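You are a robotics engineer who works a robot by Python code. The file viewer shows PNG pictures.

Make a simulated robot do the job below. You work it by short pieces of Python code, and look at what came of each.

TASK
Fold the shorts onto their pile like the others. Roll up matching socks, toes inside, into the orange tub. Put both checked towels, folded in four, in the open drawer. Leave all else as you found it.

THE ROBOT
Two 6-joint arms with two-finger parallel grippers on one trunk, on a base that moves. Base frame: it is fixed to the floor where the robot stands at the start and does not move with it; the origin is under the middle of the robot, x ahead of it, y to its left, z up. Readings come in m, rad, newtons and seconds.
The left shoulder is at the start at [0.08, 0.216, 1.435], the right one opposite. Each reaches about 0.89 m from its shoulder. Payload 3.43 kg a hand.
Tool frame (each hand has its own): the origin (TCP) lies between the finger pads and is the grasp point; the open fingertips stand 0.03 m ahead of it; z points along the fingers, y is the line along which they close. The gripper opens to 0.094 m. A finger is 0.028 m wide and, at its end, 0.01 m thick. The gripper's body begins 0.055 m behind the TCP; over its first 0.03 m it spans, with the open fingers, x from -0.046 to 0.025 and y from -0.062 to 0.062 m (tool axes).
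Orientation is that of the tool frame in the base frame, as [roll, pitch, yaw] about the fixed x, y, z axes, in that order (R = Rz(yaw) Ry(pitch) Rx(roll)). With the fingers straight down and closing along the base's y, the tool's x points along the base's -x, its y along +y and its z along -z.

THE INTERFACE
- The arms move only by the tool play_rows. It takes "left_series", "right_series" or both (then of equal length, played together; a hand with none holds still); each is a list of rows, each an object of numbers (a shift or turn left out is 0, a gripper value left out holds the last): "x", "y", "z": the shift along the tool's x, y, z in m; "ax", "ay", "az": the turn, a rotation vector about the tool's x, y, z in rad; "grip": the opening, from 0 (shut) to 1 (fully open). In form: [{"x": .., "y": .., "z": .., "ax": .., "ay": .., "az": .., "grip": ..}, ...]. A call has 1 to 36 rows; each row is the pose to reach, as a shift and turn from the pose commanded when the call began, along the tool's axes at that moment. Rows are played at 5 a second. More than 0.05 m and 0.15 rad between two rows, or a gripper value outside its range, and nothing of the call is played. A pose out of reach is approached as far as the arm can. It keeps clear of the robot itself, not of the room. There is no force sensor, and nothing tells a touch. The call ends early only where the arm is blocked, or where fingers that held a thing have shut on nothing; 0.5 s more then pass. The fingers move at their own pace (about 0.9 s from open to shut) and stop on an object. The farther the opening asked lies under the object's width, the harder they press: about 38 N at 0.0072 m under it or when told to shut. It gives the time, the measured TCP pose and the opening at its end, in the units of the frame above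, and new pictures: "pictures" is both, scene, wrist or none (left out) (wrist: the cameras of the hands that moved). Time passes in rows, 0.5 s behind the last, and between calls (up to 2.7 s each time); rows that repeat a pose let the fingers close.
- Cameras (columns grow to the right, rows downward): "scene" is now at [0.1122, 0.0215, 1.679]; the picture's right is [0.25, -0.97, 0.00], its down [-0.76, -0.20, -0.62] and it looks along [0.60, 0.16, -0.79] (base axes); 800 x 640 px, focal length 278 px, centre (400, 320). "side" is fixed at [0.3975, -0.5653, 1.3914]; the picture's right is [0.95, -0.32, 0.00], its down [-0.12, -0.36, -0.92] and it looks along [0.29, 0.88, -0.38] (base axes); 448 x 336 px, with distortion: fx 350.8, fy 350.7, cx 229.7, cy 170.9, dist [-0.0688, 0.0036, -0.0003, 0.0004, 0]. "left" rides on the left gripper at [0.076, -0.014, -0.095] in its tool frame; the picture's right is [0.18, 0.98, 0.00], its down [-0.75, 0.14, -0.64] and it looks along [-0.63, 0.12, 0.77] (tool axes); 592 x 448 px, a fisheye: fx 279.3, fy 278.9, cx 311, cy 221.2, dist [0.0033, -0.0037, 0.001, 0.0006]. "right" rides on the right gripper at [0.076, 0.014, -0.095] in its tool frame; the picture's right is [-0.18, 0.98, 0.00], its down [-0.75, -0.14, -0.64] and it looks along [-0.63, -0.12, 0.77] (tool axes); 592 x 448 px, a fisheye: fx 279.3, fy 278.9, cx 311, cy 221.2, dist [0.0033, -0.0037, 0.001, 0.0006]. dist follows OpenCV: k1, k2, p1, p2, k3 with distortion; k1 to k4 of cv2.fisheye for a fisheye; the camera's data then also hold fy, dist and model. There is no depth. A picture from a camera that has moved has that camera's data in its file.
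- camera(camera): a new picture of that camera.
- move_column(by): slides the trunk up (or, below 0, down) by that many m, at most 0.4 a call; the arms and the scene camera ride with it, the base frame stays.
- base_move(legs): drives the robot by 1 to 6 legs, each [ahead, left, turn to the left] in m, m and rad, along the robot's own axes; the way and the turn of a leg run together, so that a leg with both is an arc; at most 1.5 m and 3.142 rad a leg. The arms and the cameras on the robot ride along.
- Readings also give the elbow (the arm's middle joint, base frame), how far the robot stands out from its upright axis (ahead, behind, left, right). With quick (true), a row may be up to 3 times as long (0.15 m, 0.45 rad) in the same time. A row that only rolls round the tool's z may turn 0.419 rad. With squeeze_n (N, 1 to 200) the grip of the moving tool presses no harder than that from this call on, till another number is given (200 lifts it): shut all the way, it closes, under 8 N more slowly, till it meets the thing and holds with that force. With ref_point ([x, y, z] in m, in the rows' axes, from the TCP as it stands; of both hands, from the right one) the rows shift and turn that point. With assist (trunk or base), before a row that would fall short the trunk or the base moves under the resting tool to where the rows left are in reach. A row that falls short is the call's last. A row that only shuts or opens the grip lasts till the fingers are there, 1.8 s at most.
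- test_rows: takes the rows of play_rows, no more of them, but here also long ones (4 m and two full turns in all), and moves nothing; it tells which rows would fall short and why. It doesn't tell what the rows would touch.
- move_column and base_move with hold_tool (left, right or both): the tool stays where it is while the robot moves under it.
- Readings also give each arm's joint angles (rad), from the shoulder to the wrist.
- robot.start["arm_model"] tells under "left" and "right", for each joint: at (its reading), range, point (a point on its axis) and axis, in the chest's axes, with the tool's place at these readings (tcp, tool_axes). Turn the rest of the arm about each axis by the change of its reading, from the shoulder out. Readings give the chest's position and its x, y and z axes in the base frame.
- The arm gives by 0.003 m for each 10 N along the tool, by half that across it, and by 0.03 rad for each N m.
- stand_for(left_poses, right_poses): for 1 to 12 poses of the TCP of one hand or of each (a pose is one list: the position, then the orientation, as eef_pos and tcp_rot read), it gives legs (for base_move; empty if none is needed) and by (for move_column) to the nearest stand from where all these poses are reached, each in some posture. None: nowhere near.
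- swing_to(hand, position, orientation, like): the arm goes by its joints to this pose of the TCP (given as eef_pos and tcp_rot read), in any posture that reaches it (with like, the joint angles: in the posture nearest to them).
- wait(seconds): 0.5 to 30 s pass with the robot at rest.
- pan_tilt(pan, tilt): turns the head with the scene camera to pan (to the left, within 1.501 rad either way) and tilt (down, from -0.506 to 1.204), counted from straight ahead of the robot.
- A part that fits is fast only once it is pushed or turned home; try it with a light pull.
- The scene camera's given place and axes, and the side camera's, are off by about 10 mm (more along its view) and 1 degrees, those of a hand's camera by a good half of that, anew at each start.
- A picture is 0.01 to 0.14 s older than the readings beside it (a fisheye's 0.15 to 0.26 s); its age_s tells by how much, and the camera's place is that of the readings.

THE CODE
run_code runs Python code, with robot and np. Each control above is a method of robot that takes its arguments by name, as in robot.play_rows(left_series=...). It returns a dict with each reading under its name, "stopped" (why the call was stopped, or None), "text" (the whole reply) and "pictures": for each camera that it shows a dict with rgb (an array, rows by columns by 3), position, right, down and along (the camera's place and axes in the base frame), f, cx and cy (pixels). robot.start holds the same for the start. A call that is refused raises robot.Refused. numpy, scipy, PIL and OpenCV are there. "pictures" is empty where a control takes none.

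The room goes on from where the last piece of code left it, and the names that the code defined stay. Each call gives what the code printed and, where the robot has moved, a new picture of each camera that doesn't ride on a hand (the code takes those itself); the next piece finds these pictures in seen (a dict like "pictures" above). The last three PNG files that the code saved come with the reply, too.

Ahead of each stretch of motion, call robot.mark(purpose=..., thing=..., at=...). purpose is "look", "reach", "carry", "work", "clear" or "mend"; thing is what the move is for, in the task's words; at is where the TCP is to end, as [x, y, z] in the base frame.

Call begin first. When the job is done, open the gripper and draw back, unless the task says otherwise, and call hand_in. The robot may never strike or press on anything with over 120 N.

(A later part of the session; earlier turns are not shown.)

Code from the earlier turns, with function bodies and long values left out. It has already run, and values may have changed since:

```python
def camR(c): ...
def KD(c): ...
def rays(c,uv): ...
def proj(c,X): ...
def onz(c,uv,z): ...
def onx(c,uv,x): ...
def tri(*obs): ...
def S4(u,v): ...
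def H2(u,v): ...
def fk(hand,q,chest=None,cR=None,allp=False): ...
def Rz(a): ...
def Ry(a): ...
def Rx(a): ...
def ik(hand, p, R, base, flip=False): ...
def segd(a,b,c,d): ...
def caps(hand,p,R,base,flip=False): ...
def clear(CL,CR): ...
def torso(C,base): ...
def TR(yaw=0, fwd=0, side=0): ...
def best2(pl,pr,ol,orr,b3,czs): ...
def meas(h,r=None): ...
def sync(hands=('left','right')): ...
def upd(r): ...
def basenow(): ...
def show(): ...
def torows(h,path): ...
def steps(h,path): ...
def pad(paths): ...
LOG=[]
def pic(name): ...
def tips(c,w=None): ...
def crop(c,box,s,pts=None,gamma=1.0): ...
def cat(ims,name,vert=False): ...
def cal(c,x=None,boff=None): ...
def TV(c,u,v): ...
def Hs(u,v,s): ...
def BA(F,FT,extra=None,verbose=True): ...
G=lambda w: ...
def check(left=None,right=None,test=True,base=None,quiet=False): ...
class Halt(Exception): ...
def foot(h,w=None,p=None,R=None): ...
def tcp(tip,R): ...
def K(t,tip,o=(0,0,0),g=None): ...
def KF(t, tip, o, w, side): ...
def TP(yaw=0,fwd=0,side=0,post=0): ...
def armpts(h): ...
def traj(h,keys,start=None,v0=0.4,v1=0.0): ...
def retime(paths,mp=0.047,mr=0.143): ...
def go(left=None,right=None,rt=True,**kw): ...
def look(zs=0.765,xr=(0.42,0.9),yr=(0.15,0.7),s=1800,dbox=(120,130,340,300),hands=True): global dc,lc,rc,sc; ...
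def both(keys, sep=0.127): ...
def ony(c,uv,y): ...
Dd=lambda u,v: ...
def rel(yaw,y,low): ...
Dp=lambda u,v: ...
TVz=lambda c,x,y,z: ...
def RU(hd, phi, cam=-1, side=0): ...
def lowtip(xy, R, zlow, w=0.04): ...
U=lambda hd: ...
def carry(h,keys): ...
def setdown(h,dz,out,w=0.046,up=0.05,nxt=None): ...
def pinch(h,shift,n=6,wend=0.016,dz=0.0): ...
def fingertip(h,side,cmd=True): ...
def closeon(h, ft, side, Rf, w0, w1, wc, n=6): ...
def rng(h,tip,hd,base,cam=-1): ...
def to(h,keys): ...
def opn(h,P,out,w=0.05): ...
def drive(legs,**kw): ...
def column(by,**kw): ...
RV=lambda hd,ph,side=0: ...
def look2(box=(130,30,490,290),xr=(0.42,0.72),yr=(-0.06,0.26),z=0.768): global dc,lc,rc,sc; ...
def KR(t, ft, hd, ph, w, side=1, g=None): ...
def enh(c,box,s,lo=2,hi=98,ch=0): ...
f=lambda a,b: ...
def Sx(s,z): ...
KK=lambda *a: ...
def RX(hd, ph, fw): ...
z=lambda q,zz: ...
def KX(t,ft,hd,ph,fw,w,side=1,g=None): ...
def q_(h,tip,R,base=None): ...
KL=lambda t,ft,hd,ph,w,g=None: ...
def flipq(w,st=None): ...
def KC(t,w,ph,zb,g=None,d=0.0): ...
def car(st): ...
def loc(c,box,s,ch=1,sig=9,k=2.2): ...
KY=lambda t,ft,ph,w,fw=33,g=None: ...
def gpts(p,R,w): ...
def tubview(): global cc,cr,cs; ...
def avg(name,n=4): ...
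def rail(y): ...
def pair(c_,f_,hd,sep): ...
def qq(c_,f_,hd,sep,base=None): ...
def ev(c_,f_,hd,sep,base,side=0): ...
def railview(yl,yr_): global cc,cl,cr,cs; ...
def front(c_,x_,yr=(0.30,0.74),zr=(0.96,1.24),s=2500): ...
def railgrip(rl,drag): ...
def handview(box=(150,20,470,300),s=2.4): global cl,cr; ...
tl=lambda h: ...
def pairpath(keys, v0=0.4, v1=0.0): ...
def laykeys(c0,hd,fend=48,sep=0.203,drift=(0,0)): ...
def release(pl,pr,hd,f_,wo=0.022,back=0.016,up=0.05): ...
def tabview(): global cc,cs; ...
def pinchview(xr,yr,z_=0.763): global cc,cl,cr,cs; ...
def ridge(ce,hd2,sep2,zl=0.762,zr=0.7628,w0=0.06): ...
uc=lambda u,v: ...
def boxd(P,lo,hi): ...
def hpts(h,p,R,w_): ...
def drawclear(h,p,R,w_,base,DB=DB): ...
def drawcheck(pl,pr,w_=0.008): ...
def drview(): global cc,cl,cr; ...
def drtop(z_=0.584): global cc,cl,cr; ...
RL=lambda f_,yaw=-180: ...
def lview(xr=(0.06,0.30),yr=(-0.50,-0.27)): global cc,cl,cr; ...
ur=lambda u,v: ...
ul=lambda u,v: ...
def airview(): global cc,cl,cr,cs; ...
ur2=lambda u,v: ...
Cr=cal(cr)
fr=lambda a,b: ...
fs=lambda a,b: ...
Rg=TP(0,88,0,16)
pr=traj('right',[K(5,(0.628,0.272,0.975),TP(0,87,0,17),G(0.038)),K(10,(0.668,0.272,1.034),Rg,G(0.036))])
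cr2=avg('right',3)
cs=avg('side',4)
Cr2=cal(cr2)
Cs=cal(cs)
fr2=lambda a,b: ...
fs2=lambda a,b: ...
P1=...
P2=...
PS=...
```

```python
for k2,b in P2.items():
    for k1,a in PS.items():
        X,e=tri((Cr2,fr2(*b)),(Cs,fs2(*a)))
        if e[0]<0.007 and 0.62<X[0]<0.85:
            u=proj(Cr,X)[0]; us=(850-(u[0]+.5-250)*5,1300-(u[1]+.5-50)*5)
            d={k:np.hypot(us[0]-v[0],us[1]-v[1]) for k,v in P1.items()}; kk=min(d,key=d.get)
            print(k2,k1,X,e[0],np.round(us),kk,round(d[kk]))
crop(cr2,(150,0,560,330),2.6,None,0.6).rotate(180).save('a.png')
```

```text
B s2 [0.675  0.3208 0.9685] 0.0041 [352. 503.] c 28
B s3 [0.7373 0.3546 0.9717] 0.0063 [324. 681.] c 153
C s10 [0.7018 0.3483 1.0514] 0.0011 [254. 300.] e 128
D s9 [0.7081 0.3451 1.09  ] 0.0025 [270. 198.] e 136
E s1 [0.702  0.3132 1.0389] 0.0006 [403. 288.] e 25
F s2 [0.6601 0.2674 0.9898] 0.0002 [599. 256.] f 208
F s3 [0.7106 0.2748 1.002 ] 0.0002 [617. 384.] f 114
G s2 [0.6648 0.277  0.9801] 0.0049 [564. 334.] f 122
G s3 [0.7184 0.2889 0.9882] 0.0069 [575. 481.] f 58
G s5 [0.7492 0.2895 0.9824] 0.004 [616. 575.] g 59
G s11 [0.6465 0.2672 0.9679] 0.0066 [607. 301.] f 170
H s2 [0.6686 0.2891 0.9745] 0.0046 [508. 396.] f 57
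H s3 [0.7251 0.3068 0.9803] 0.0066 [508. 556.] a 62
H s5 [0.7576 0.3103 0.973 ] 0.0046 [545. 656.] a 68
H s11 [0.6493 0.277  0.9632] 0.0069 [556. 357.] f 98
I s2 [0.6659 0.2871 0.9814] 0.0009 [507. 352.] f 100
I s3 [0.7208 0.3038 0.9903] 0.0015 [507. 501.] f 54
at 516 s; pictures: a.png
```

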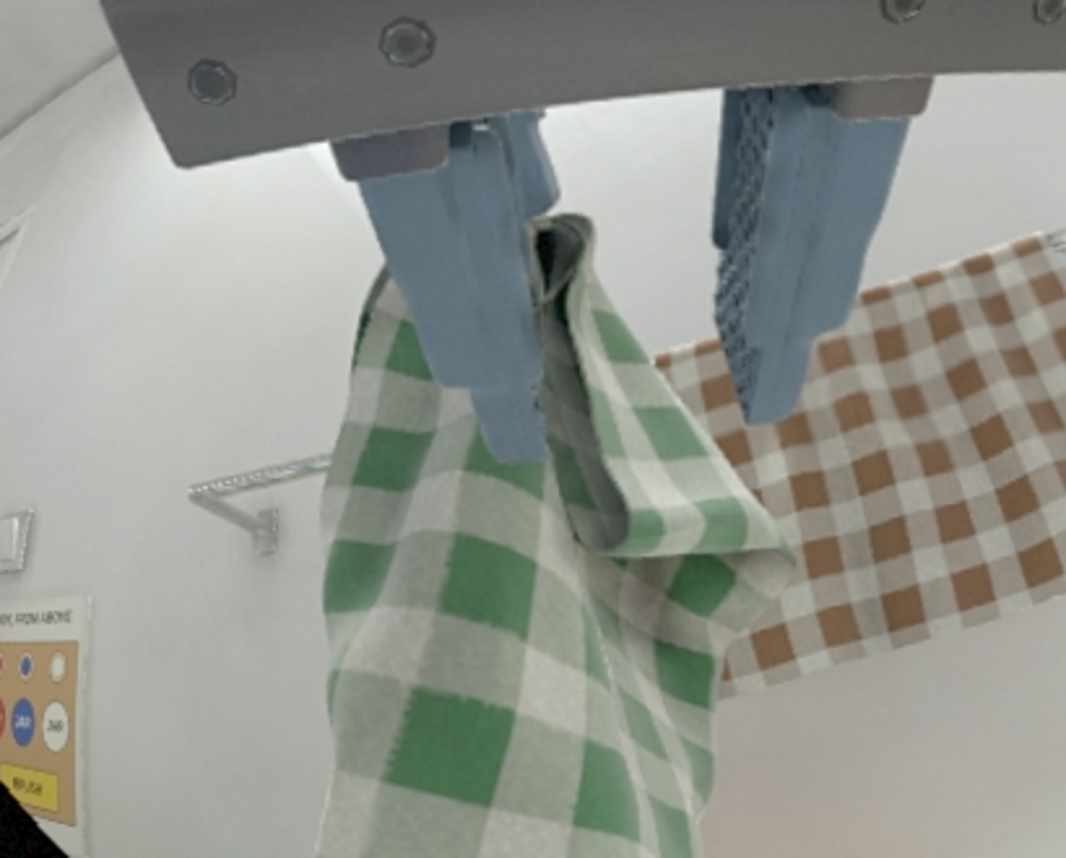

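```python
cl=avg('left',6)
old=[c for c in LOG if c['name']=='left' and 440<c['t']<509]
print([(round(c['t'],1),c['w']) for c in old])
sel=[c for c in old if c['w']>0.005][-1]
cat([crop(sel,(190,80,400,280),4,None,0.6),crop(cl,(190,80,400,280),4,None,0.6)],'a.png')
oldr=[c for c in LOG if c['name']=='right' and 440<c['t']<509]
print([(round(c['t'],1),c['w']) for c in oldr])
```

```text
[(447.0, 0.003), (449.7, 0.003), (449.7, 0.003), (449.7, 0.003), (449.7, 0.003), (453.1, 0.003), (455.2, 0.003), (455.2, 0.003), (455.2, 0.003), (458.1, 0.003), (458.1, 0.003), (462.3, 0.003), (462.3, 0.003), (466.1, 0.026), (466.1, 0.026), (466.1, 0.026), (466.1, 0.026), (466.1, 0.026), (466.1, 0.026), (466.1, 0.026), (466.1, 0.026), (470.0, 0.043), (470.0, 0.043), (478.8, 0.0067), (478.8, 0.0067), (480.7, 0.0067), (480.7, 0.0067), (480.7, 0.0067), (480.7, 0.0067), (480.7, 0.0067), (480.7, 0.0067), (480.7, 0.0067), (480.7, 0.0067), (483.4, 0.0067), (483.4, 0.0067), (489.2, 0.0065), (494.5, 0.0045), (494.5, 0.0045), (497.3, 0.0045), (497.3, 0.0045), (500.6, 0.0045), (503.0, 0.0045), (505.7, 0.0045), (507.2, 0.0037), (507.2, 0.0037), (507.2, 0.0037)]
[(447.0, 0.01), (449.7, 0.0097), (449.7, 0.0097), (449.7, 0.0097), (449.7, 0.0097), (453.1, 0.0097), (455.2, 0.0097), (455.2, 0.0097), (455.2, 0.0097), (458.1, 0.0097), (458.1, 0.0097), (462.3, 0.0097), (462.3, 0.0097), (466.1, 0.0297), (466.1, 0.0297), (466.1, 0.0297), (466.1, 0.0297), (466.1, 0.0297), (466.1, 0.0297), (466.1, 0.0297), (466.1, 0.0297), (470.0, 0.0442), (470.0, 0.0442), (478.8, 0.0442), (478.8, 0.0442), (480.7, 0.0442), (480.7, 0.0442), (480.7, 0.0442), (480.7, 0.0442), (480.7, 0.0442), (480.7, 0.0442), (480.7, 0.0442), (480.7, 0.0442), (483.4, 0.0442), (483.4, 0.0442), (489.2, 0.0503), (494.5, 0.0503), (494.5, 0.0503), (497.3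, 0.0902), (497.3, 0.0902), (497.3, 0.0902), (497.3, 0.0902), (497.3, 0.0902), (497.3, 0.0902), (497.3, 0.0902), (497.3, 0.0902), (497.3, 0.0902), (497.3, 0.0902), (497.3, 0.0902), (500.6, 0.042), (500.6, 0.042), (503.0, 0.002), (503.0, 0.002), (505.7, 0.002), (505.7, 0.002), (507.2, 0.002), (507.2, 0.002), (507.2, 0.002), (507.2, 0.002)]
at 516 s; pictures: a.png
```

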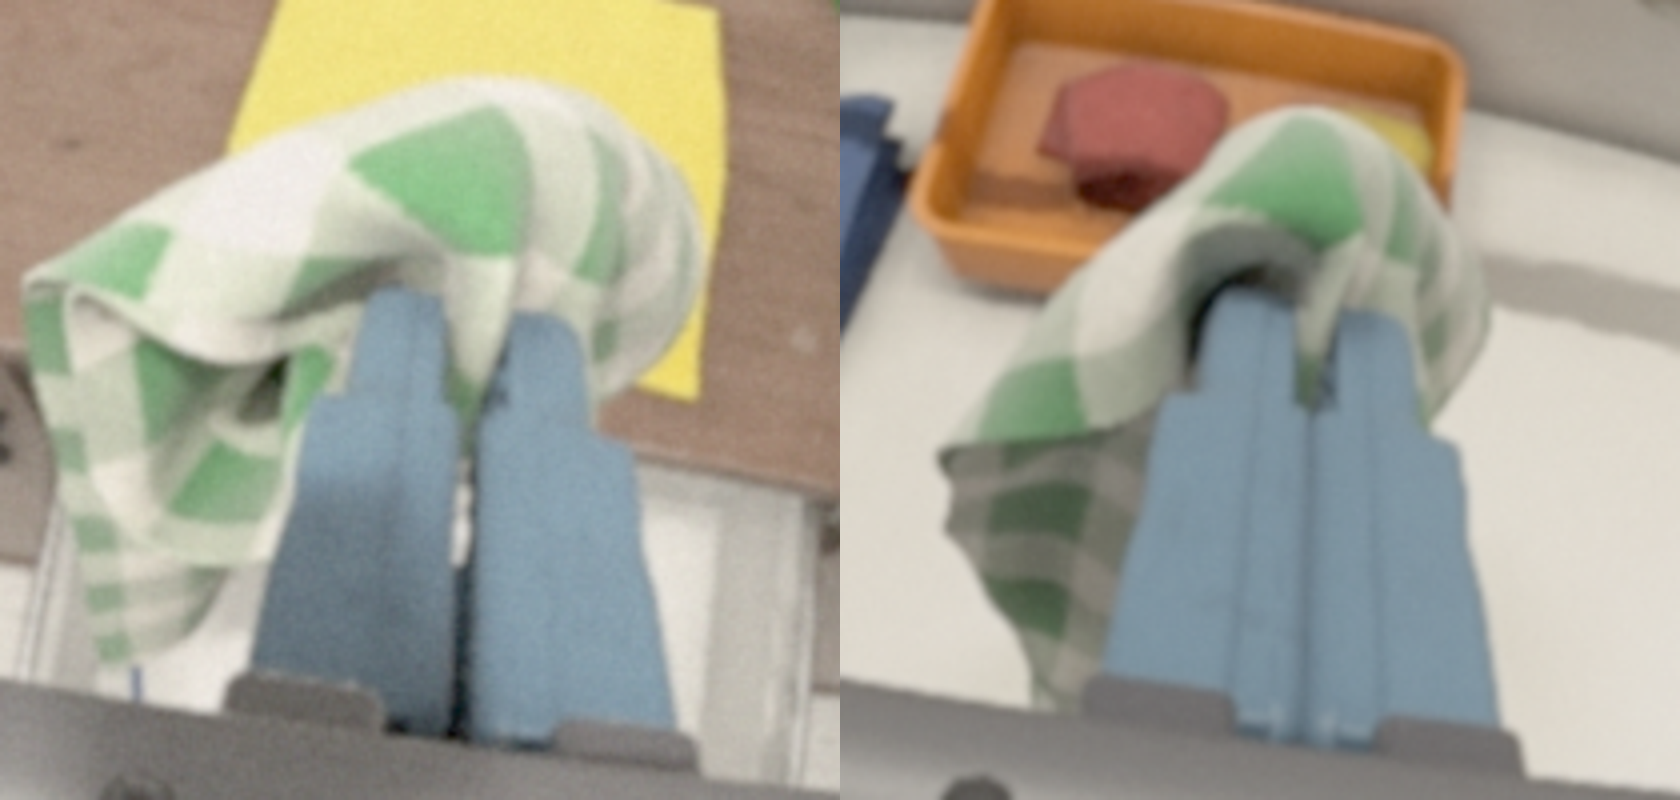

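```python
Rg=TP(0,88,0,12)
pr=traj('right',[K(4,(0.698,0.277,1.033),TP(0,88,0,14),G(0.038)),K(9,(0.704,0.297,1.033),Rg,G(0.044))])
robot.mark(purpose='mend',thing='green checked towel',at=[float(v) for v in pr[-1][0]])
go(right=pr)
cr3=avg('right',3); cs=avg('side',4)
crop(cr3,(180,20,450,320),4,None,0.6).rotate(180).save('a.png')
crop(cs,(190,110,285,220),9,None,0.8).save('b.png')
```

```text
rows 9 {'right': (0.0094, 0.01)} arms/torso/joint margin/short [0.04  0.021 0.663 0.   ]
every row is in reach
t 518.5 stopped None base [0.1033, 0.2162, 0.041] chest z 1.3605
  left [0.6822 0.3058 1.1472] err mm [-0.4  0.4  0.1] rot err [0.001 0.    0.003] w 0.0037 q [-0.421, 0.354, 0.0, 2.182, -0.328, -1.665, -2.906]
  right [0.674  0.2912 1.0338] err mm [-0.7  0.4 -0.2] rot err [ 0.003  0.    -0.003] w 0.0447 q [-0.674, 0.047, 0.0, 1.768, -1.108, -0.579, 1.056]
wall 6.8
at 519 s; pictures: scene, side, a.png, b.png
```

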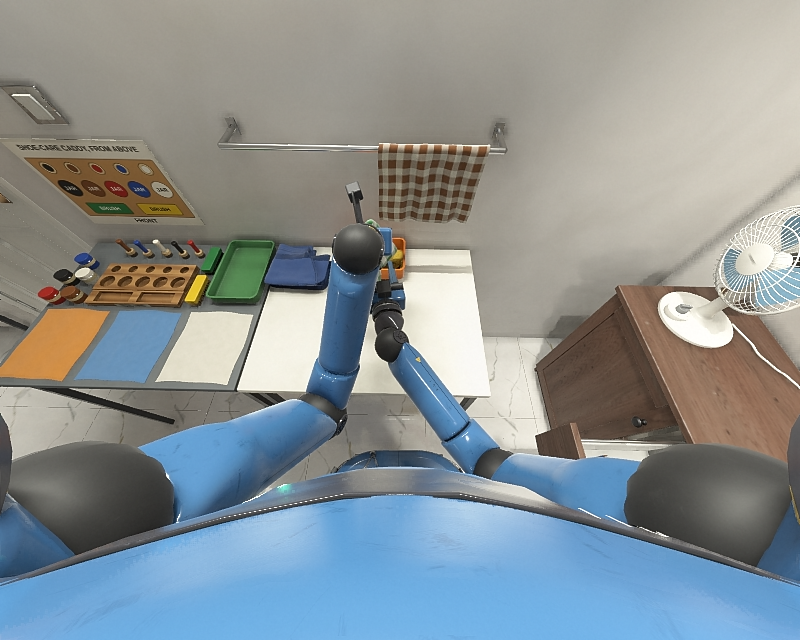

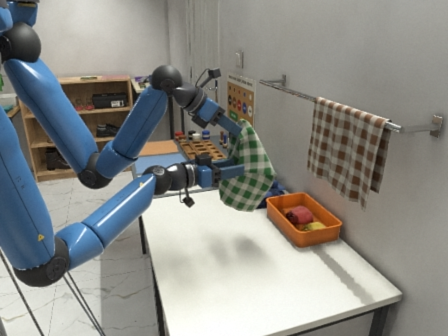

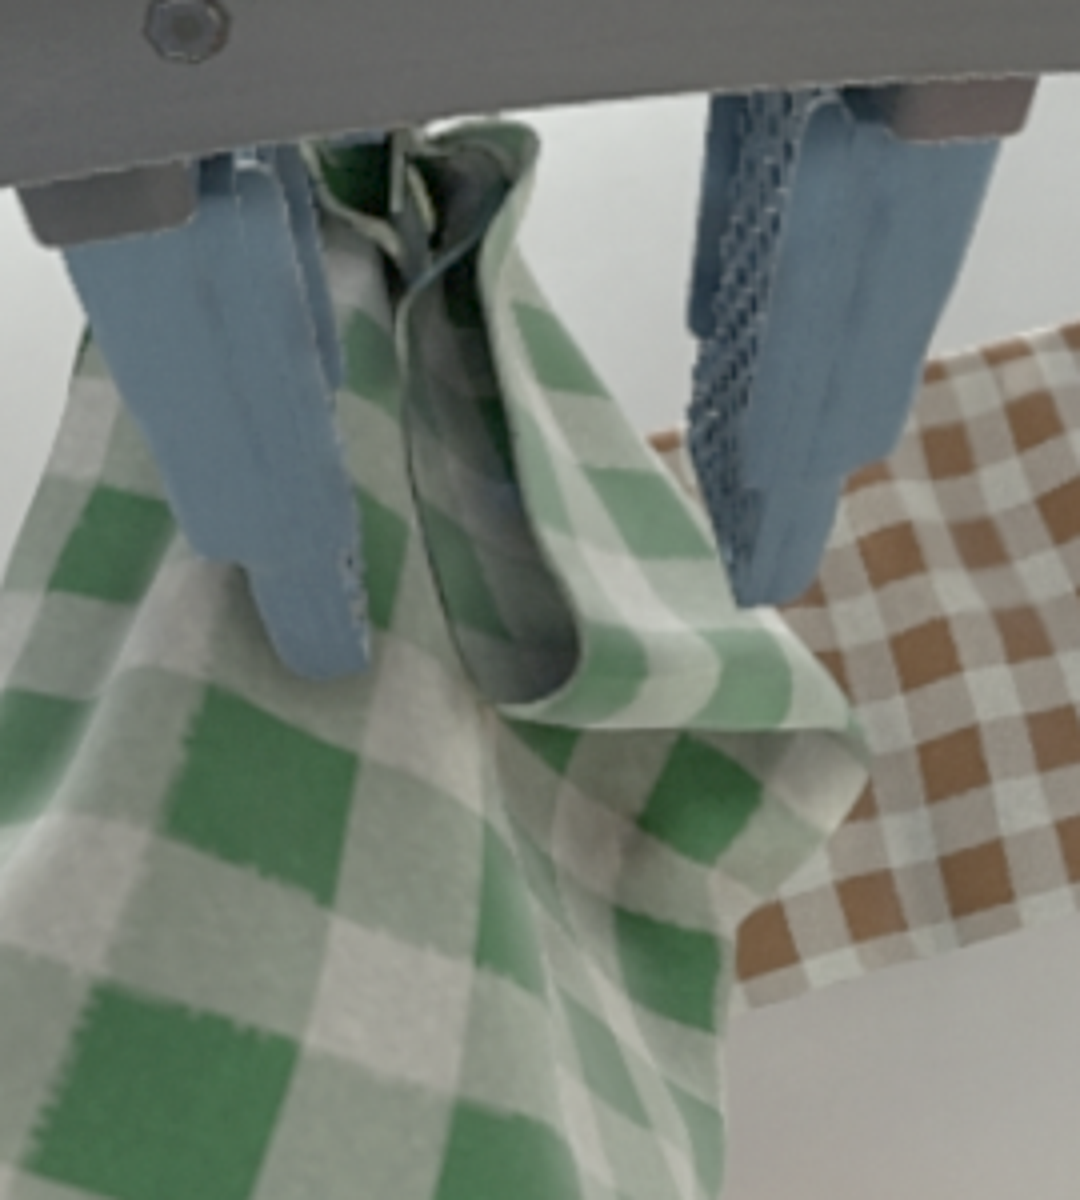

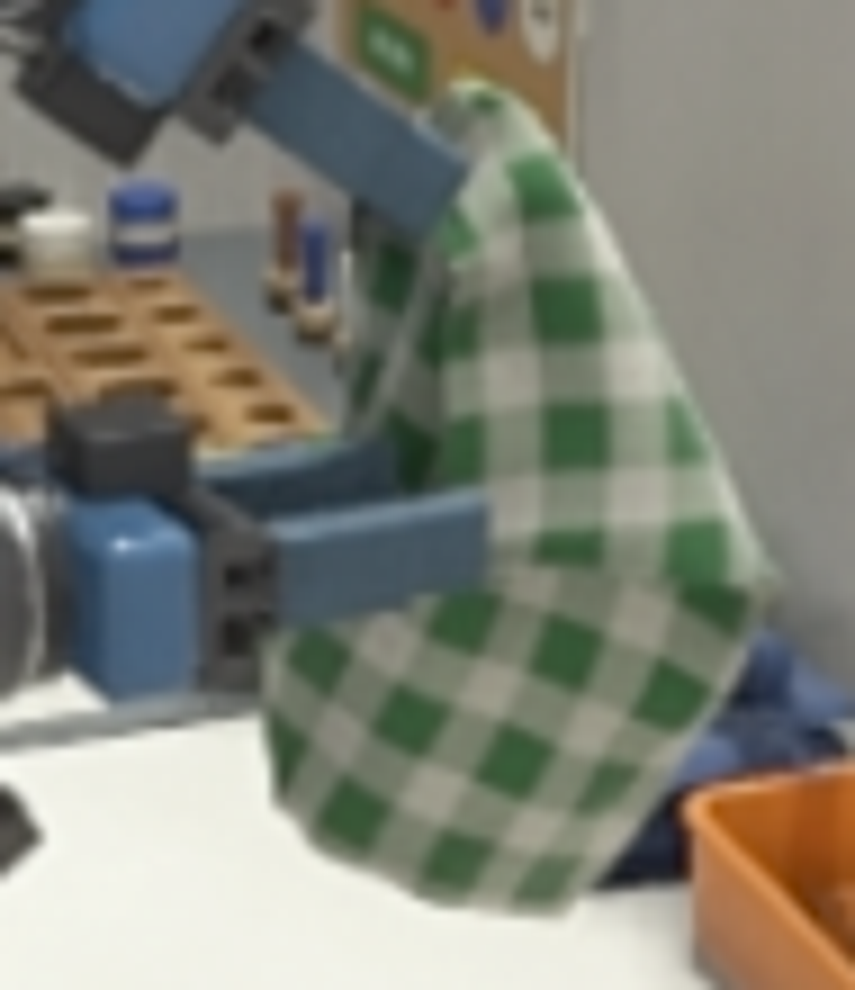

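```python
Cr3=cal(cr3)
fr3=lambda a,b:(180+(1080-a)/4-0.5,20+(1200-b)/4-0.5)
print(tri((Cr3,fr3(583,628)),(Cr2,fr2(408,703))), tri((Cr3,fr3(530,538)),(Cr2,fr2(372,625))))
for a in [(583,628),(560,575),(520,490),(510,708),(465,665),(435,580),(412,480)]:
    print(a,onx(Cr3,fr3(*a),0.712).round(4))
p,R=meas('right')
pts=[p+R@np.array([x_,y_,0.03]) for x_ in(0.014,-0.014) for y_ in (0.0223,-0.0223)]
print(np.round(pts,4))
print([(round(1080-(u+.5-180)*4),round(1200-(v+.5-20)*4)) for u,v in proj(Cr3,pts)])
```

```text
(array([0.741 , 0.2958, 1.0369]), [0.001, 0.001]) (array([0.7422, 0.3007, 1.0558]), [0.0016, 0.0016])
(583, 628) [[0.712  0.2941 1.0239]]
(560, 575) [[0.712  0.2955 1.0324]]
(520, 490) [[0.712  0.2984 1.0473]]
(510, 708) [[0.712  0.3054 1.0154]]
(465, 665) [[0.712  0.3103 1.0229]]
(435, 580) [[0.712  0.3125 1.0365]]
(412, 480) [[0.712  0.3137 1.0538]]
[[0.6983 0.3191 1.0188]
 [0.7074 0.2755 1.0187]
 [0.6993 0.3192 1.0468]
 [0.7084 0.2756 1.0467]]
[(370, 669), (730, 610), (351, 484), (675, 437)]
at 519 s; pictures: none, as the robot has not moved
```

```python
Rg=TP(0,88,0,8)
pr=traj('right',[K(3,(0.720,0.3005,1.033),TP(0,88,0,10),G(0.046)),K(6,(0.736,0.300,1.033),Rg,G(0.046))])
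robot.mark(purpose='mend',thing='green checked towel',at=[float(v) for v in pr[-1][0]])
go(right=pr)
cr4=avg('right',3); cs=avg('side',4)
crop(cr4,(180,20,450,320),4,None,0.6).rotate(180).save('a.png')
crop(cs,(190,110,285,220),9,None,0.8).save('b.png')
```

```text
rows 6 {'right': (0.0065, 0.014)} arms/torso/joint margin/short [0.04  0.022 0.816 0.   ]
every row is in reach
t 520.4 stopped None base [0.1033, 0.2162, 0.041] chest z 1.3605
  left [0.6823 0.3058 1.1471] err mm [-0.3  0.4  0. ] rot err [0.001 0.    0.003] w 0.0037 q [-0.421, 0.354, 0.0, 2.182, -0.328, -1.665, -2.906]
  right [0.7058 0.2965 1.0341] err mm [-0.5  0.7  0.1] rot err [ 0.001 -0.     0.002] w 0.0447 q [-0.66, 0.141, 0.0, 1.655, -1.178, -0.614, 1.124]
wall 12.7
at 521 s; pictures: scene, side, a.png, b.png
```

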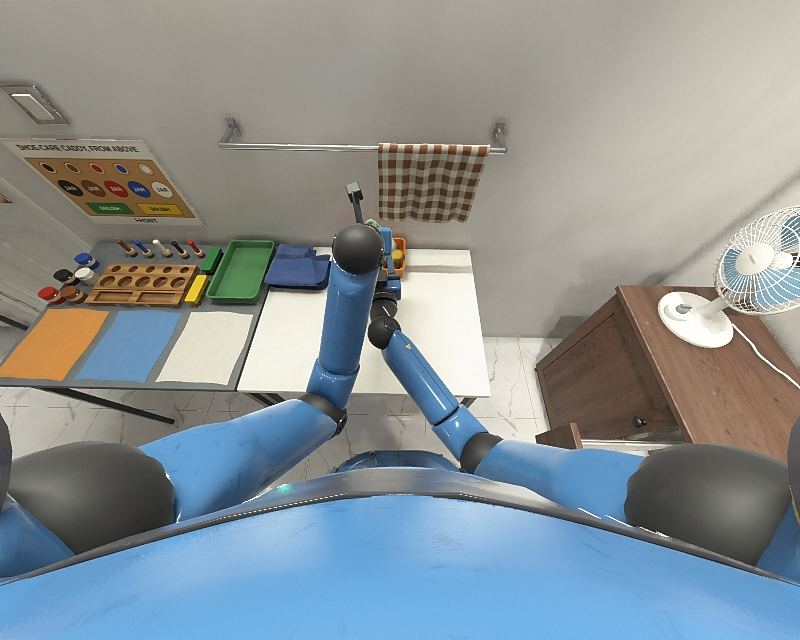

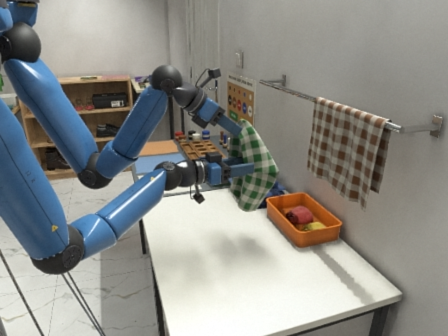

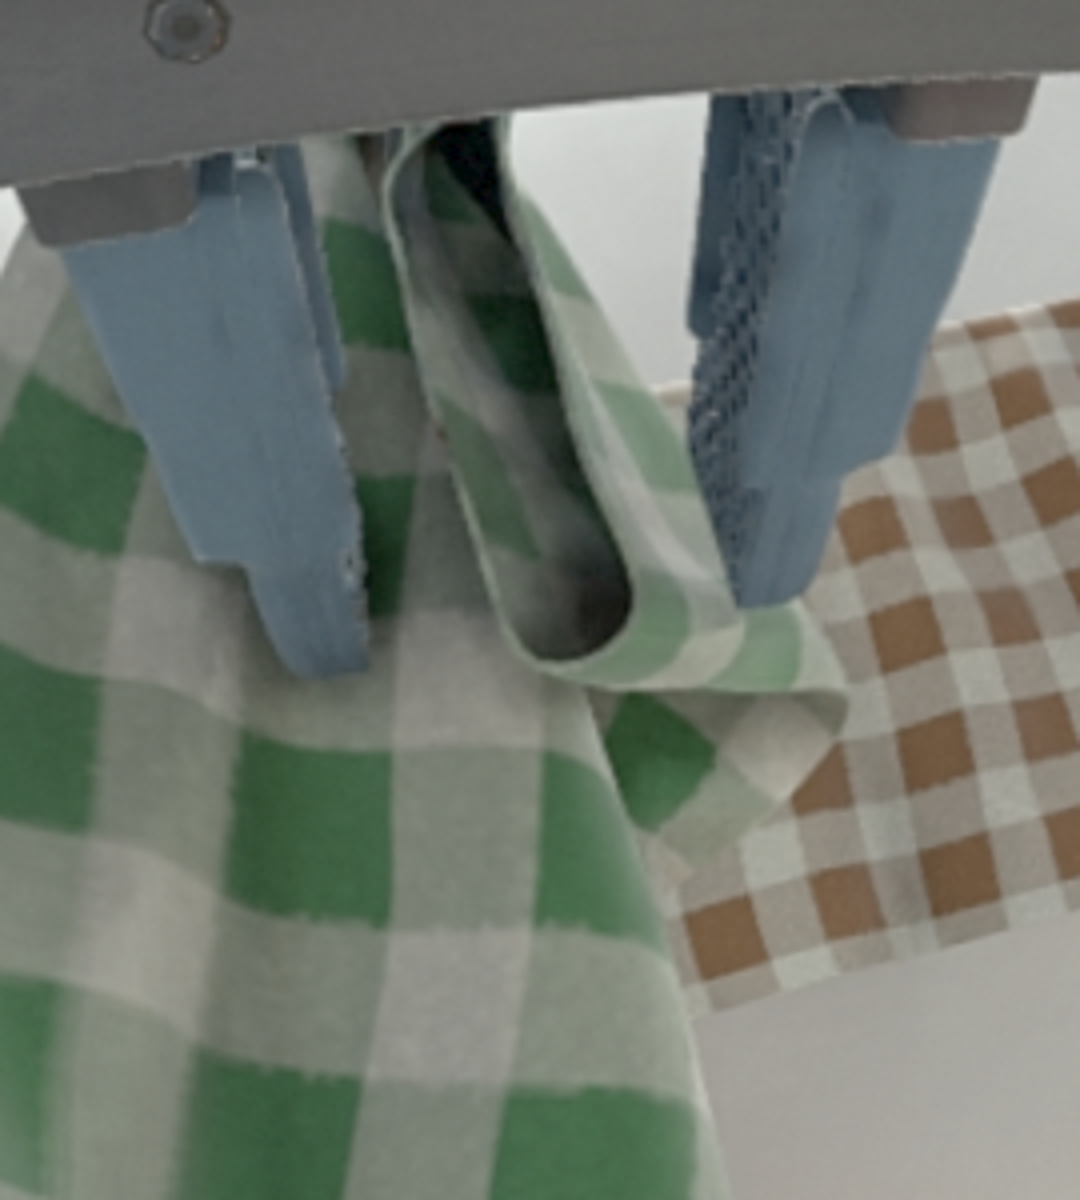

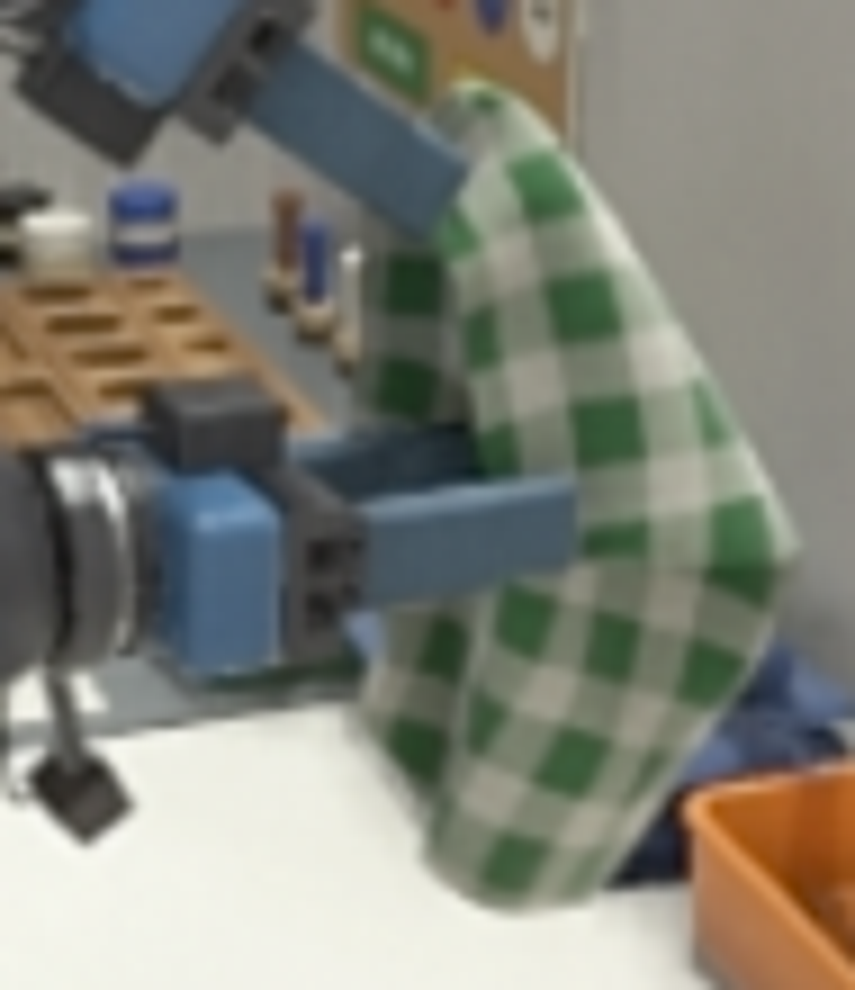

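```python
Cr4=cal(cr4); Cs=cal(cs)
print(tri((Cr4,fr3(545,290)),(Cs,fs2(470,368))))
print(tri((Cr4,fr3(577,420)),(Cs,fs2(478,428))))
print('sq',tri((Cr4,fr3(745,625)),(Cs,fs2(583,530))),tri((Cr4,fr3(600,380)),(Cs,fs2(570,400))))
p,R=meas('right')
pts=[p+R@np.array([x_,y_,0.03]) for x_ in(0.014,-0.014) for y_ in (0.0223,-0.0223,-0.0323)]
print(np.round(pts,4))
print([(round((u+.5-190)*9),round((v+.5-110)*9)) for u,v in proj(Cs,pts)])
for x_ in (0.72,0.725,0.73): print(x_,[onx(Cr4,fr3(*a),x_).round(4).tolist() for a in [(550,662),(632,590),(470,520)]])
crop(cr4,(280,120,400,280),7,None,0.5).rotate(180).save('a.png')
```

```text
(array([0.722 , 0.2941, 1.0705]), [0.0054, 0.0054])
(array([0.7249, 0.2944, 1.0499]), [0.0057, 0.0057])
sq (array([0.75  , 0.2763, 1.0235]), [0.0014, 0.0014]) (array([0.7468, 0.2857, 1.0651]), [0.0009, 0.0009])
[[0.7319 0.3227 1.0191]
 [0.7381 0.2786 1.0191]
 [0.7395 0.2687 1.019 ]
 [0.7328 0.3229 1.0471]
 [0.7391 0.2787 1.047 ]
 [0.7405 0.2688 1.047 ]]
[(477, 501), (546, 549), (562, 560), (481, 418), (551, 464), (568, 474)]
0.72 [[[0.72, 0.3009, 1.0099]], [[0.72, 0.2906, 1.0161]], [[0.72, 0.3066, 1.0296]]]
0.725 [[[0.725, 0.3011, 1.0122]], [[0.725, 0.2904, 1.0187]], [[0.725, 0.3072, 1.0328]]]
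0.73 [[[0.73, 0.3014, 1.0145]], [[0.73, 0.2902, 1.0212]], [[0.73, 0.3077, 1.036]]]
at 521 s; pictures: a.png
```

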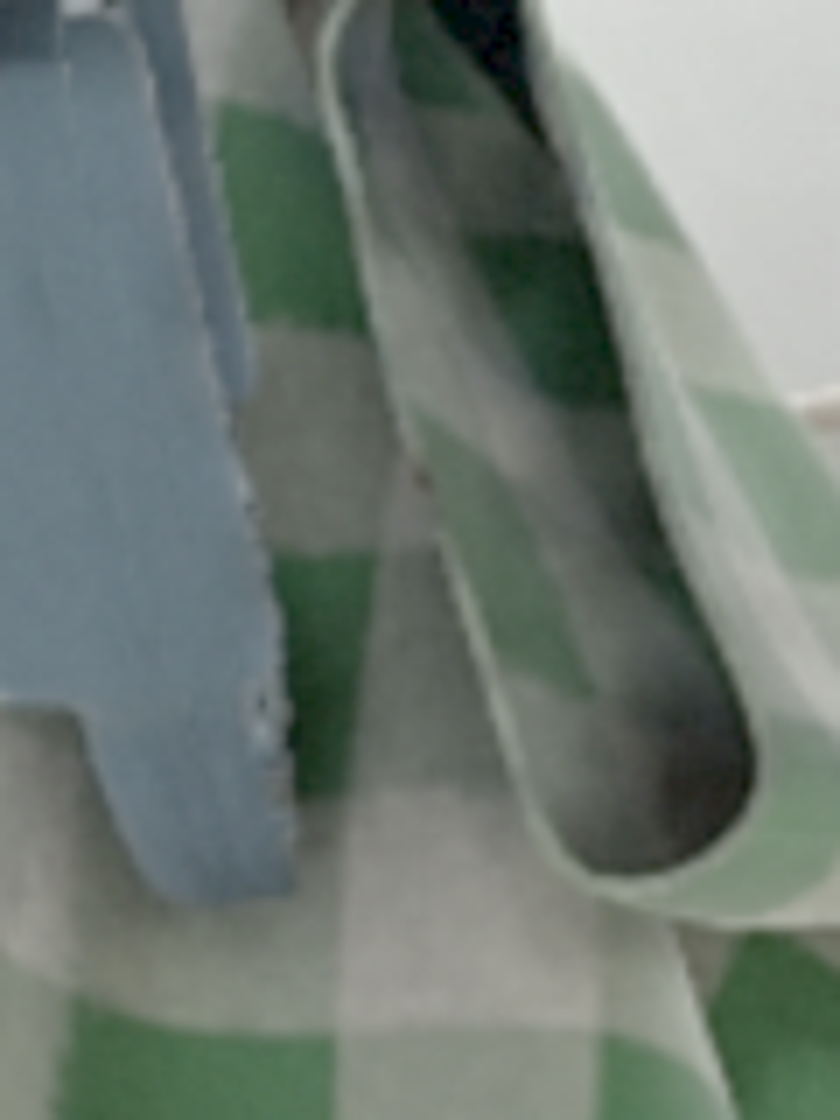

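```python
Rg=TP(0,88,0,8)
pr=traj('right',[K(2,(0.738,0.299,1.032),Rg,G(0.03)),K(4,(0.742,0.298,1.032),Rg,G(0.016))],v0=0.8)
pr+=[(pr[-1][0],Rg,0.0)]
robot.mark(purpose='mend',thing='green checked towel',at=[float(v) for v in pr[-1][0]])
go(right=pr,squeeze_n=200)
cr5=avg('right',3); cs=avg('side',4)
crop(cr5,(180,20,450,320),4,None,0.6).rotate(180).save('a.png')
crop(cs,(190,110,285,220),9,None,0.8).save('b.png')
```

```text
rows 5 {'right': (0.0024, 0.0)} arms/torso/joint margin/short [0.046 0.027 0.919 0.   ]
every row is in reach
t 522.9 stopped None base [0.1033, 0.2162, 0.041] chest z 1.3605
  left [0.6822 0.3057 1.1472] err mm [-0.4  0.3  0.1] rot err [0.001 0.    0.003] w 0.0037 q [-0.421, 0.354, 0.0, 2.182, -0.328, -1.665, -2.906]
  right [0.7123 0.2945 1.033 ] err mm [-0.   0.7 -0. ] rot err [-0.001  0.002  0.001] w 0.0035 q [-0.646, 0.152, 0.0, 1.639, -1.171, -0.6, 1.119]
wall 14.4
at 523 s; pictures: scene, side, a.png, b.png
```

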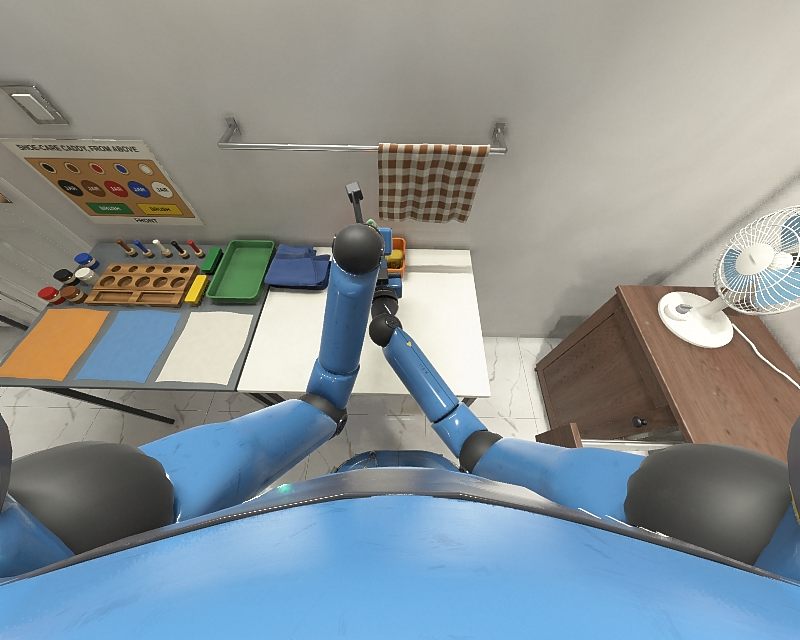

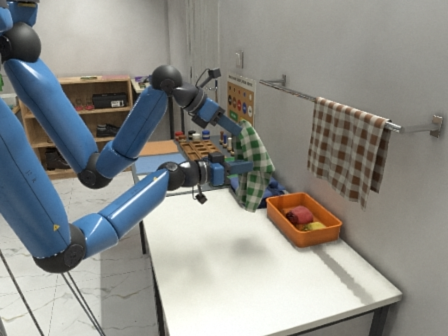

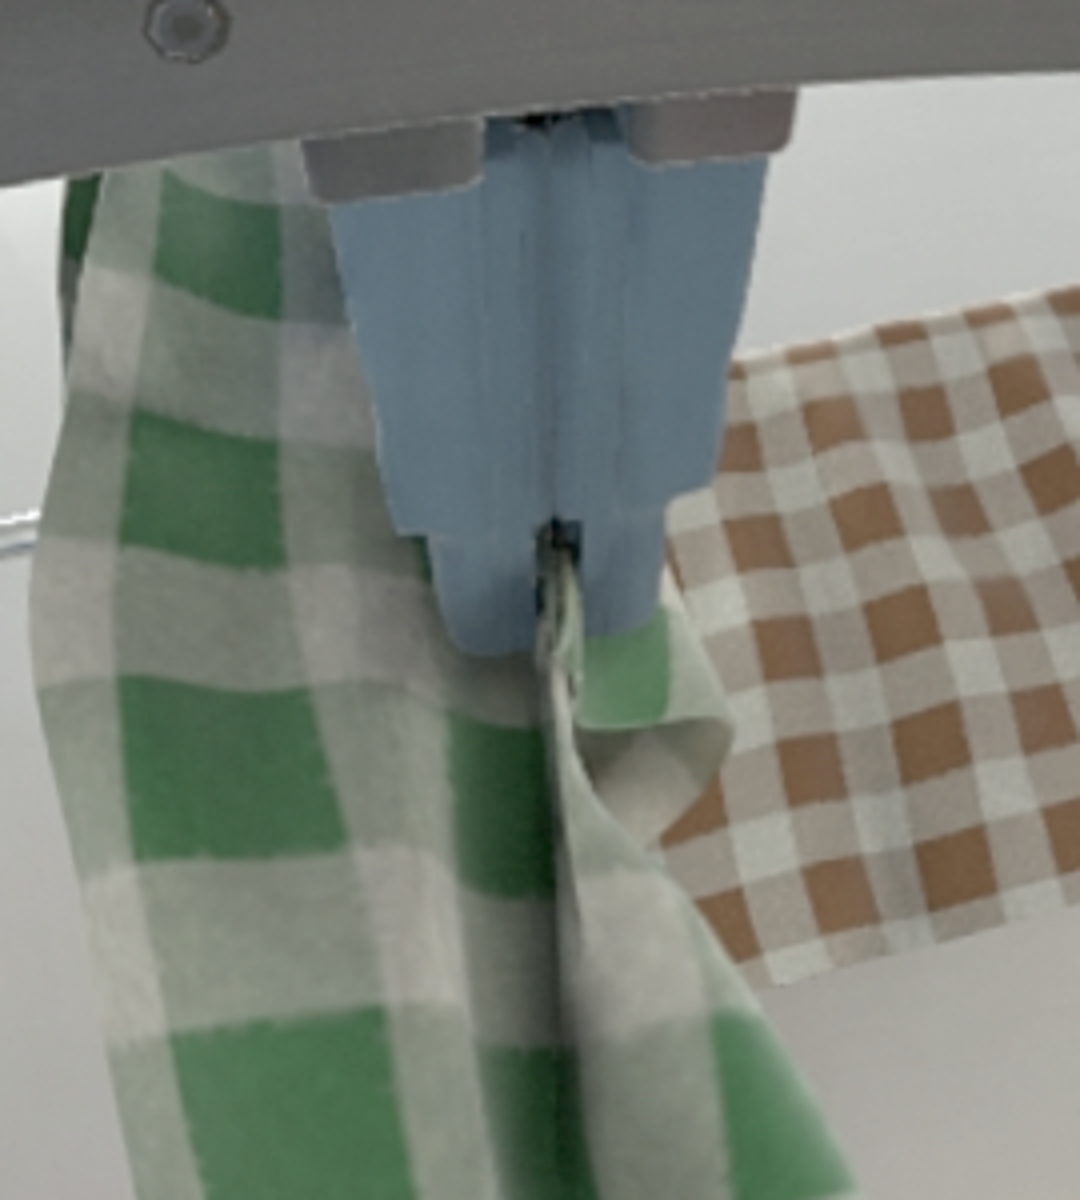

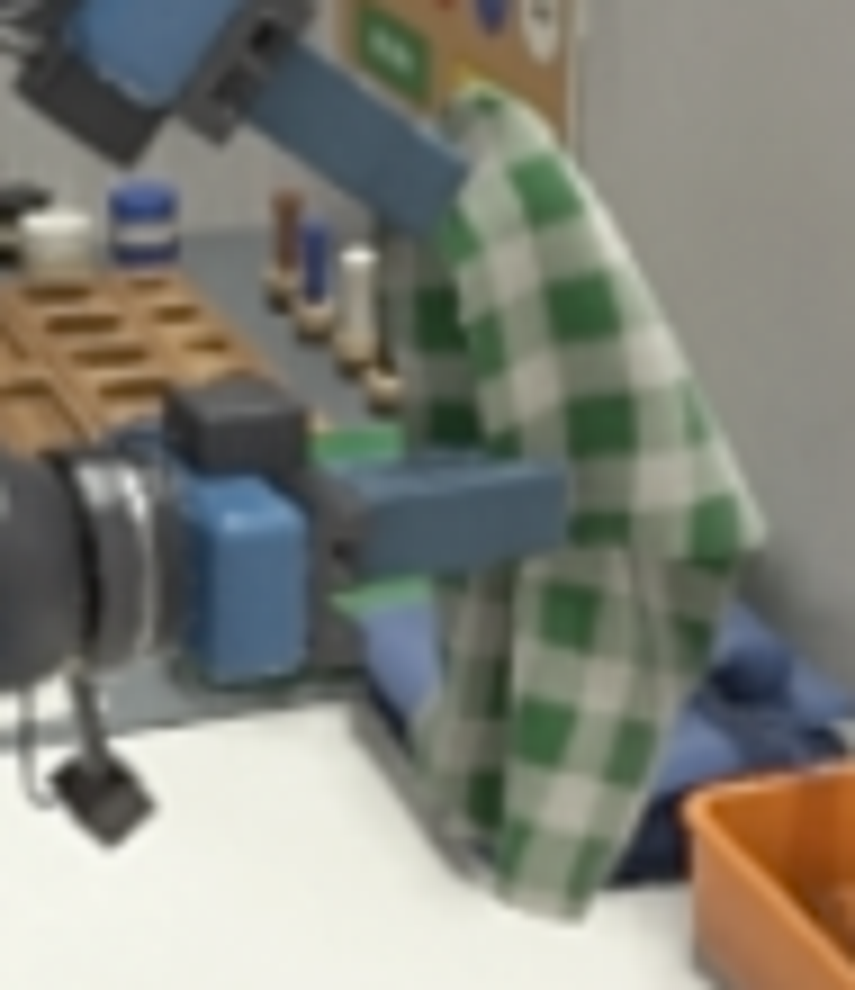

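```python
Rg=TP(0,88,0,0)
pr=traj('right',[K(2,(0.741,0.291,1.032),TP(0,88,0,8),G(0.02)),K(5,(0.72,0.283,1.033),TP(0,88,0,5),G(0.032)),K(9,(0.692,0.277,1.035),TP(0,88,0,3),G(0.036))])
robot.mark(purpose='mend',thing='green checked towel',at=[float(v) for v in pr[-1][0]])
go(right=pr)
cr6=avg('right',3); cs=avg('side',4)
crop(cr6,(180,20,450,320),4,None,0.6).rotate(180).save('a.png')
crop(cs,(190,110,285,220),9,None,0.8).save('b.png')
```

```text
rows 9 {'right': (0.0094, 0.023)} arms/torso/joint margin/short [0.02  0.018 0.791 0.   ]
every row is in reach
t 525.6 stopped None base [0.1033, 0.2162, 0.041] chest z 1.3605
  left [0.6821 0.3056 1.1472] err mm [-0.5  0.2  0.1] rot err [0.001 0.    0.003] w 0.0037 q [-0.421, 0.354, 0.0, 2.182, -0.328, -1.665, -2.906]
  right [0.6614 0.2754 1.0364] err mm [-0.7 -0.   0.4] rot err [-0.    -0.002 -0.   ] w 0.0355 q [-0.735, 0.044, 0.0, 1.778, -1.253, -0.775, 1.168]
wall 15.6
at 526 s; pictures: scene, side, a.png, b.png
```

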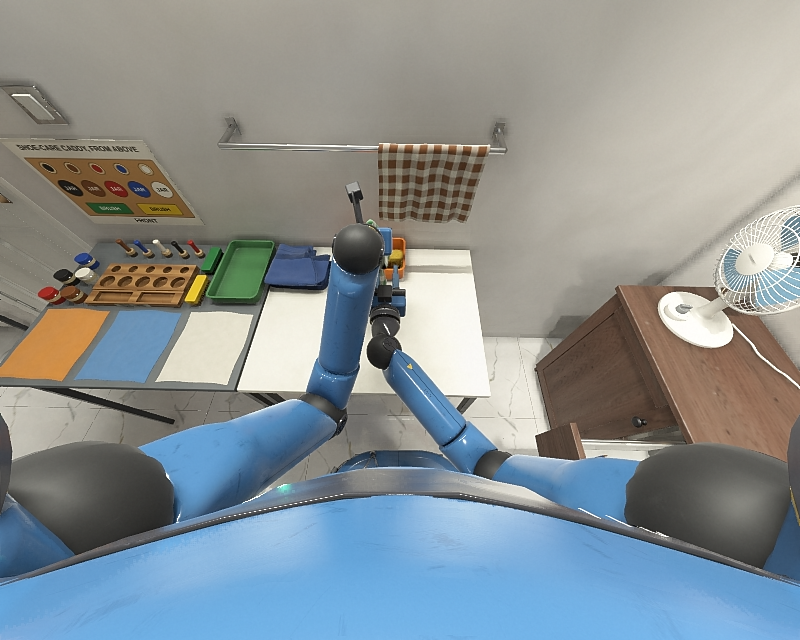

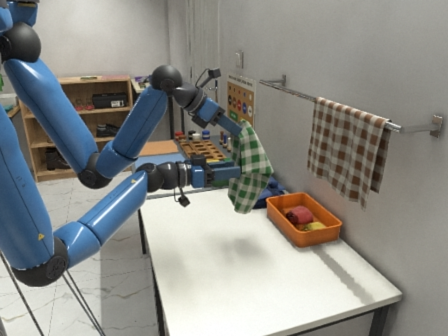

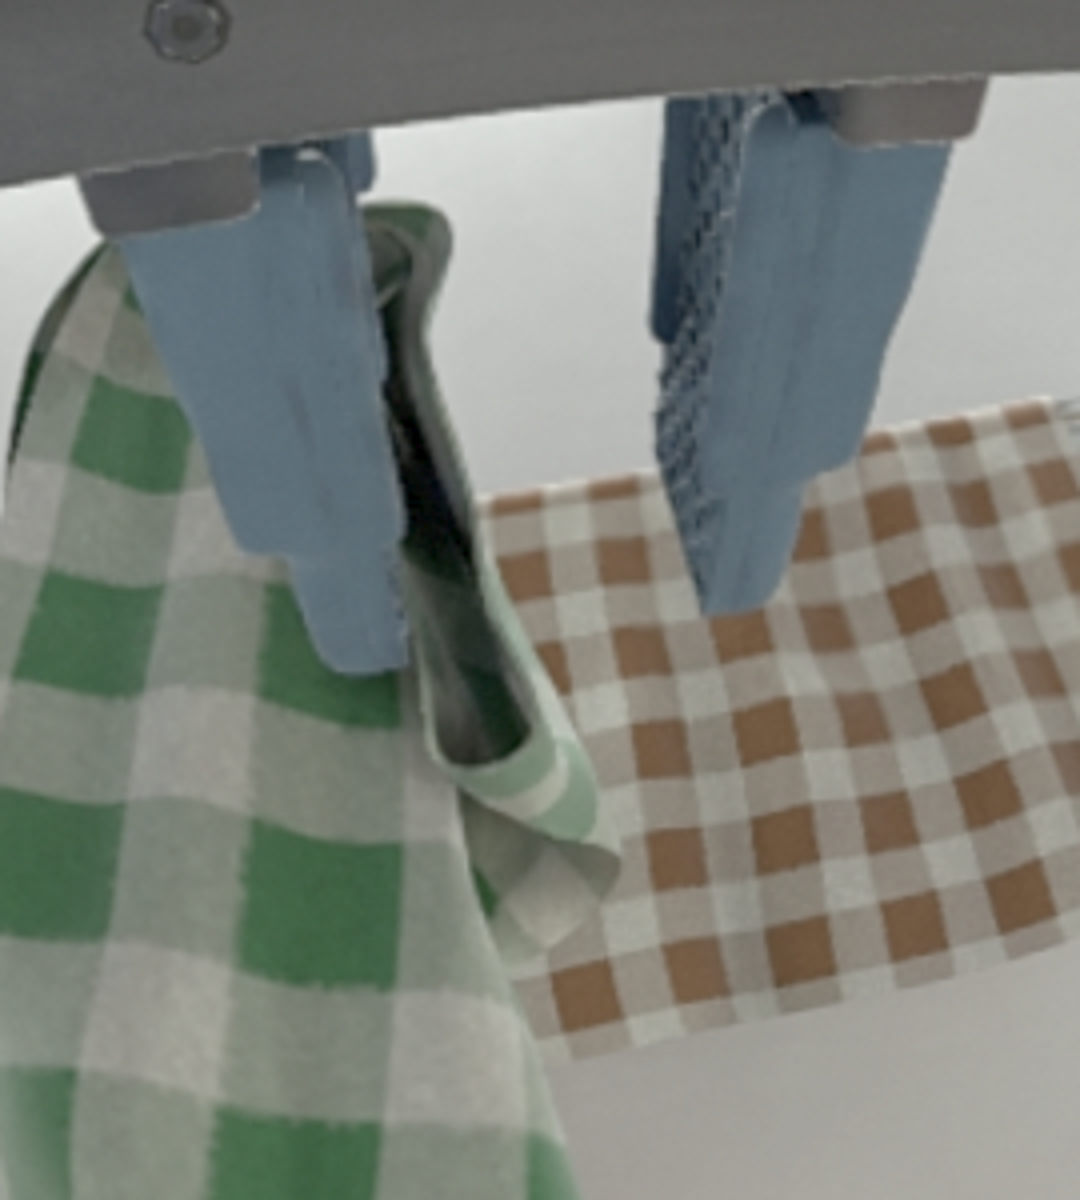

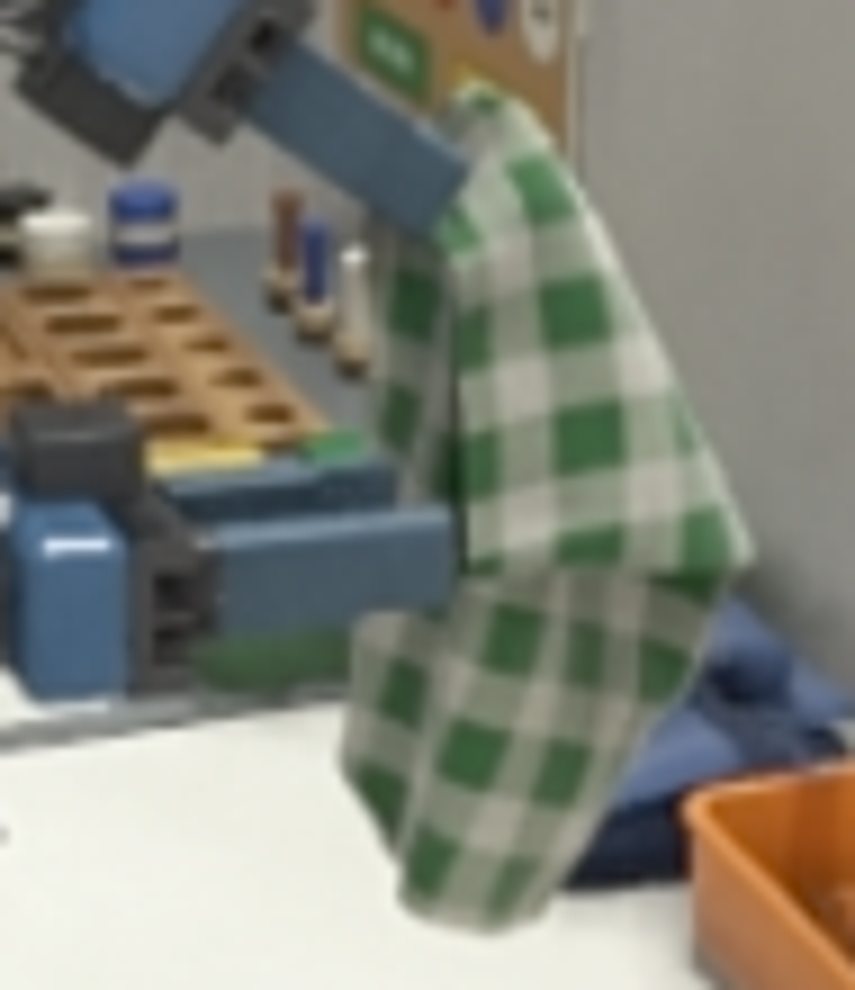

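```python
Cr6=cal(cr6); Cs=cal(cs)
print('bottom',tri((Cr6,fr3(490,765)),(Cs,fs2(468,572))))
print('far',tri((Cr6,fr3(612,845)),(Cs,fs2(748,562))))
for x_ in (0.712,0.718):
    print(x_)
    for a in [(470,768),(530,735),(505,670),(478,580),(470,510),(432,745),(420,680),(408,620)]:
        print('  ',a,onx(Cr6,fr3(*a),x_).round(4))
```

```text
bottom (array([0.7147, 0.287 , 1.0133]), [0.0023, 0.0023])
far (array([0.7987, 0.2665, 1.0177]), [0.0056, 0.0056])
0.712
   (470, 768) [[0.712  0.2907 1.0146]]
   (530, 735) [[0.712  0.282  1.0178]]
   (505, 670) [[0.712  0.2837 1.0282]]
   (478, 580) [[0.712  0.2853 1.0433]]
   (470, 510) [[0.712  0.2847 1.0556]]
   (432, 745) [[0.712  0.2954 1.0188]]
   (420, 680) [[0.712  0.2957 1.0289]]
   (408, 620) [[0.712  0.2963 1.0387]]
0.718
   (470, 768) [[0.718  0.2911 1.0168]]
   (530, 735) [[0.718  0.2819 1.0201]]
   (505, 670) [[0.718  0.2837 1.0309]]
   (478, 580) [[0.718  0.2854 1.0466]]
   (470, 510) [[0.718  0.2848 1.0595]]
   (432, 745) [[0.718  0.2959 1.0212]]
   (420, 680) [[0.718  0.2963 1.0316]]
   (408, 620) [[0.718  0.2968 1.0418]]
at 526 s; pictures: none, as the robot has not moved
```

```python
Rg=TP(0,88,0,2)
pr=traj('right',[K(3,(0.701,0.2687,1.0335),Rg,G(0.036)),K(6,(0.718,0.2685,1.0335),Rg,G(0.036)),K(9,(0.738,0.2665,1.0335),Rg,G(0.036))])
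robot.mark(purpose='mend',thing='green checked towel',at=[float(v) for v in pr[-1][0]])
go(right=pr)
cr7=avg('right',3); cs=avg('side',4)
crop(cr7,(180,20,450,320),4,None,0.6).rotate(180).save('a.png')
crop(cs,(190,110,285,220),9,None,0.8).save('b.png')
```

```text
rows 9 {'right': (0.0083, 0.008)} arms/torso/joint margin/short [0.022 0.018 0.794 0.   ]
every row is in reach
t 528.3 stopped None base [0.1033, 0.2162, 0.041] chest z 1.3605
  left [0.6822 0.3057 1.1472] err mm [-0.4  0.3  0.1] rot err [0.001 0.    0.003] w 0.0037 q [-0.421, 0.354, 0.0, 2.182, -0.328, -1.665, -2.906]
  right [0.7079 0.2656 1.035 ] err mm [-0.1  0.1  0.5] rot err [-0.001 -0.     0.001] w 0.0355 q [-0.641, 0.124, 0.0, 1.677, -1.229, -0.695, 1.161]
wall 14.3
at 529 s; pictures: scene, side, a.png, b.png
```

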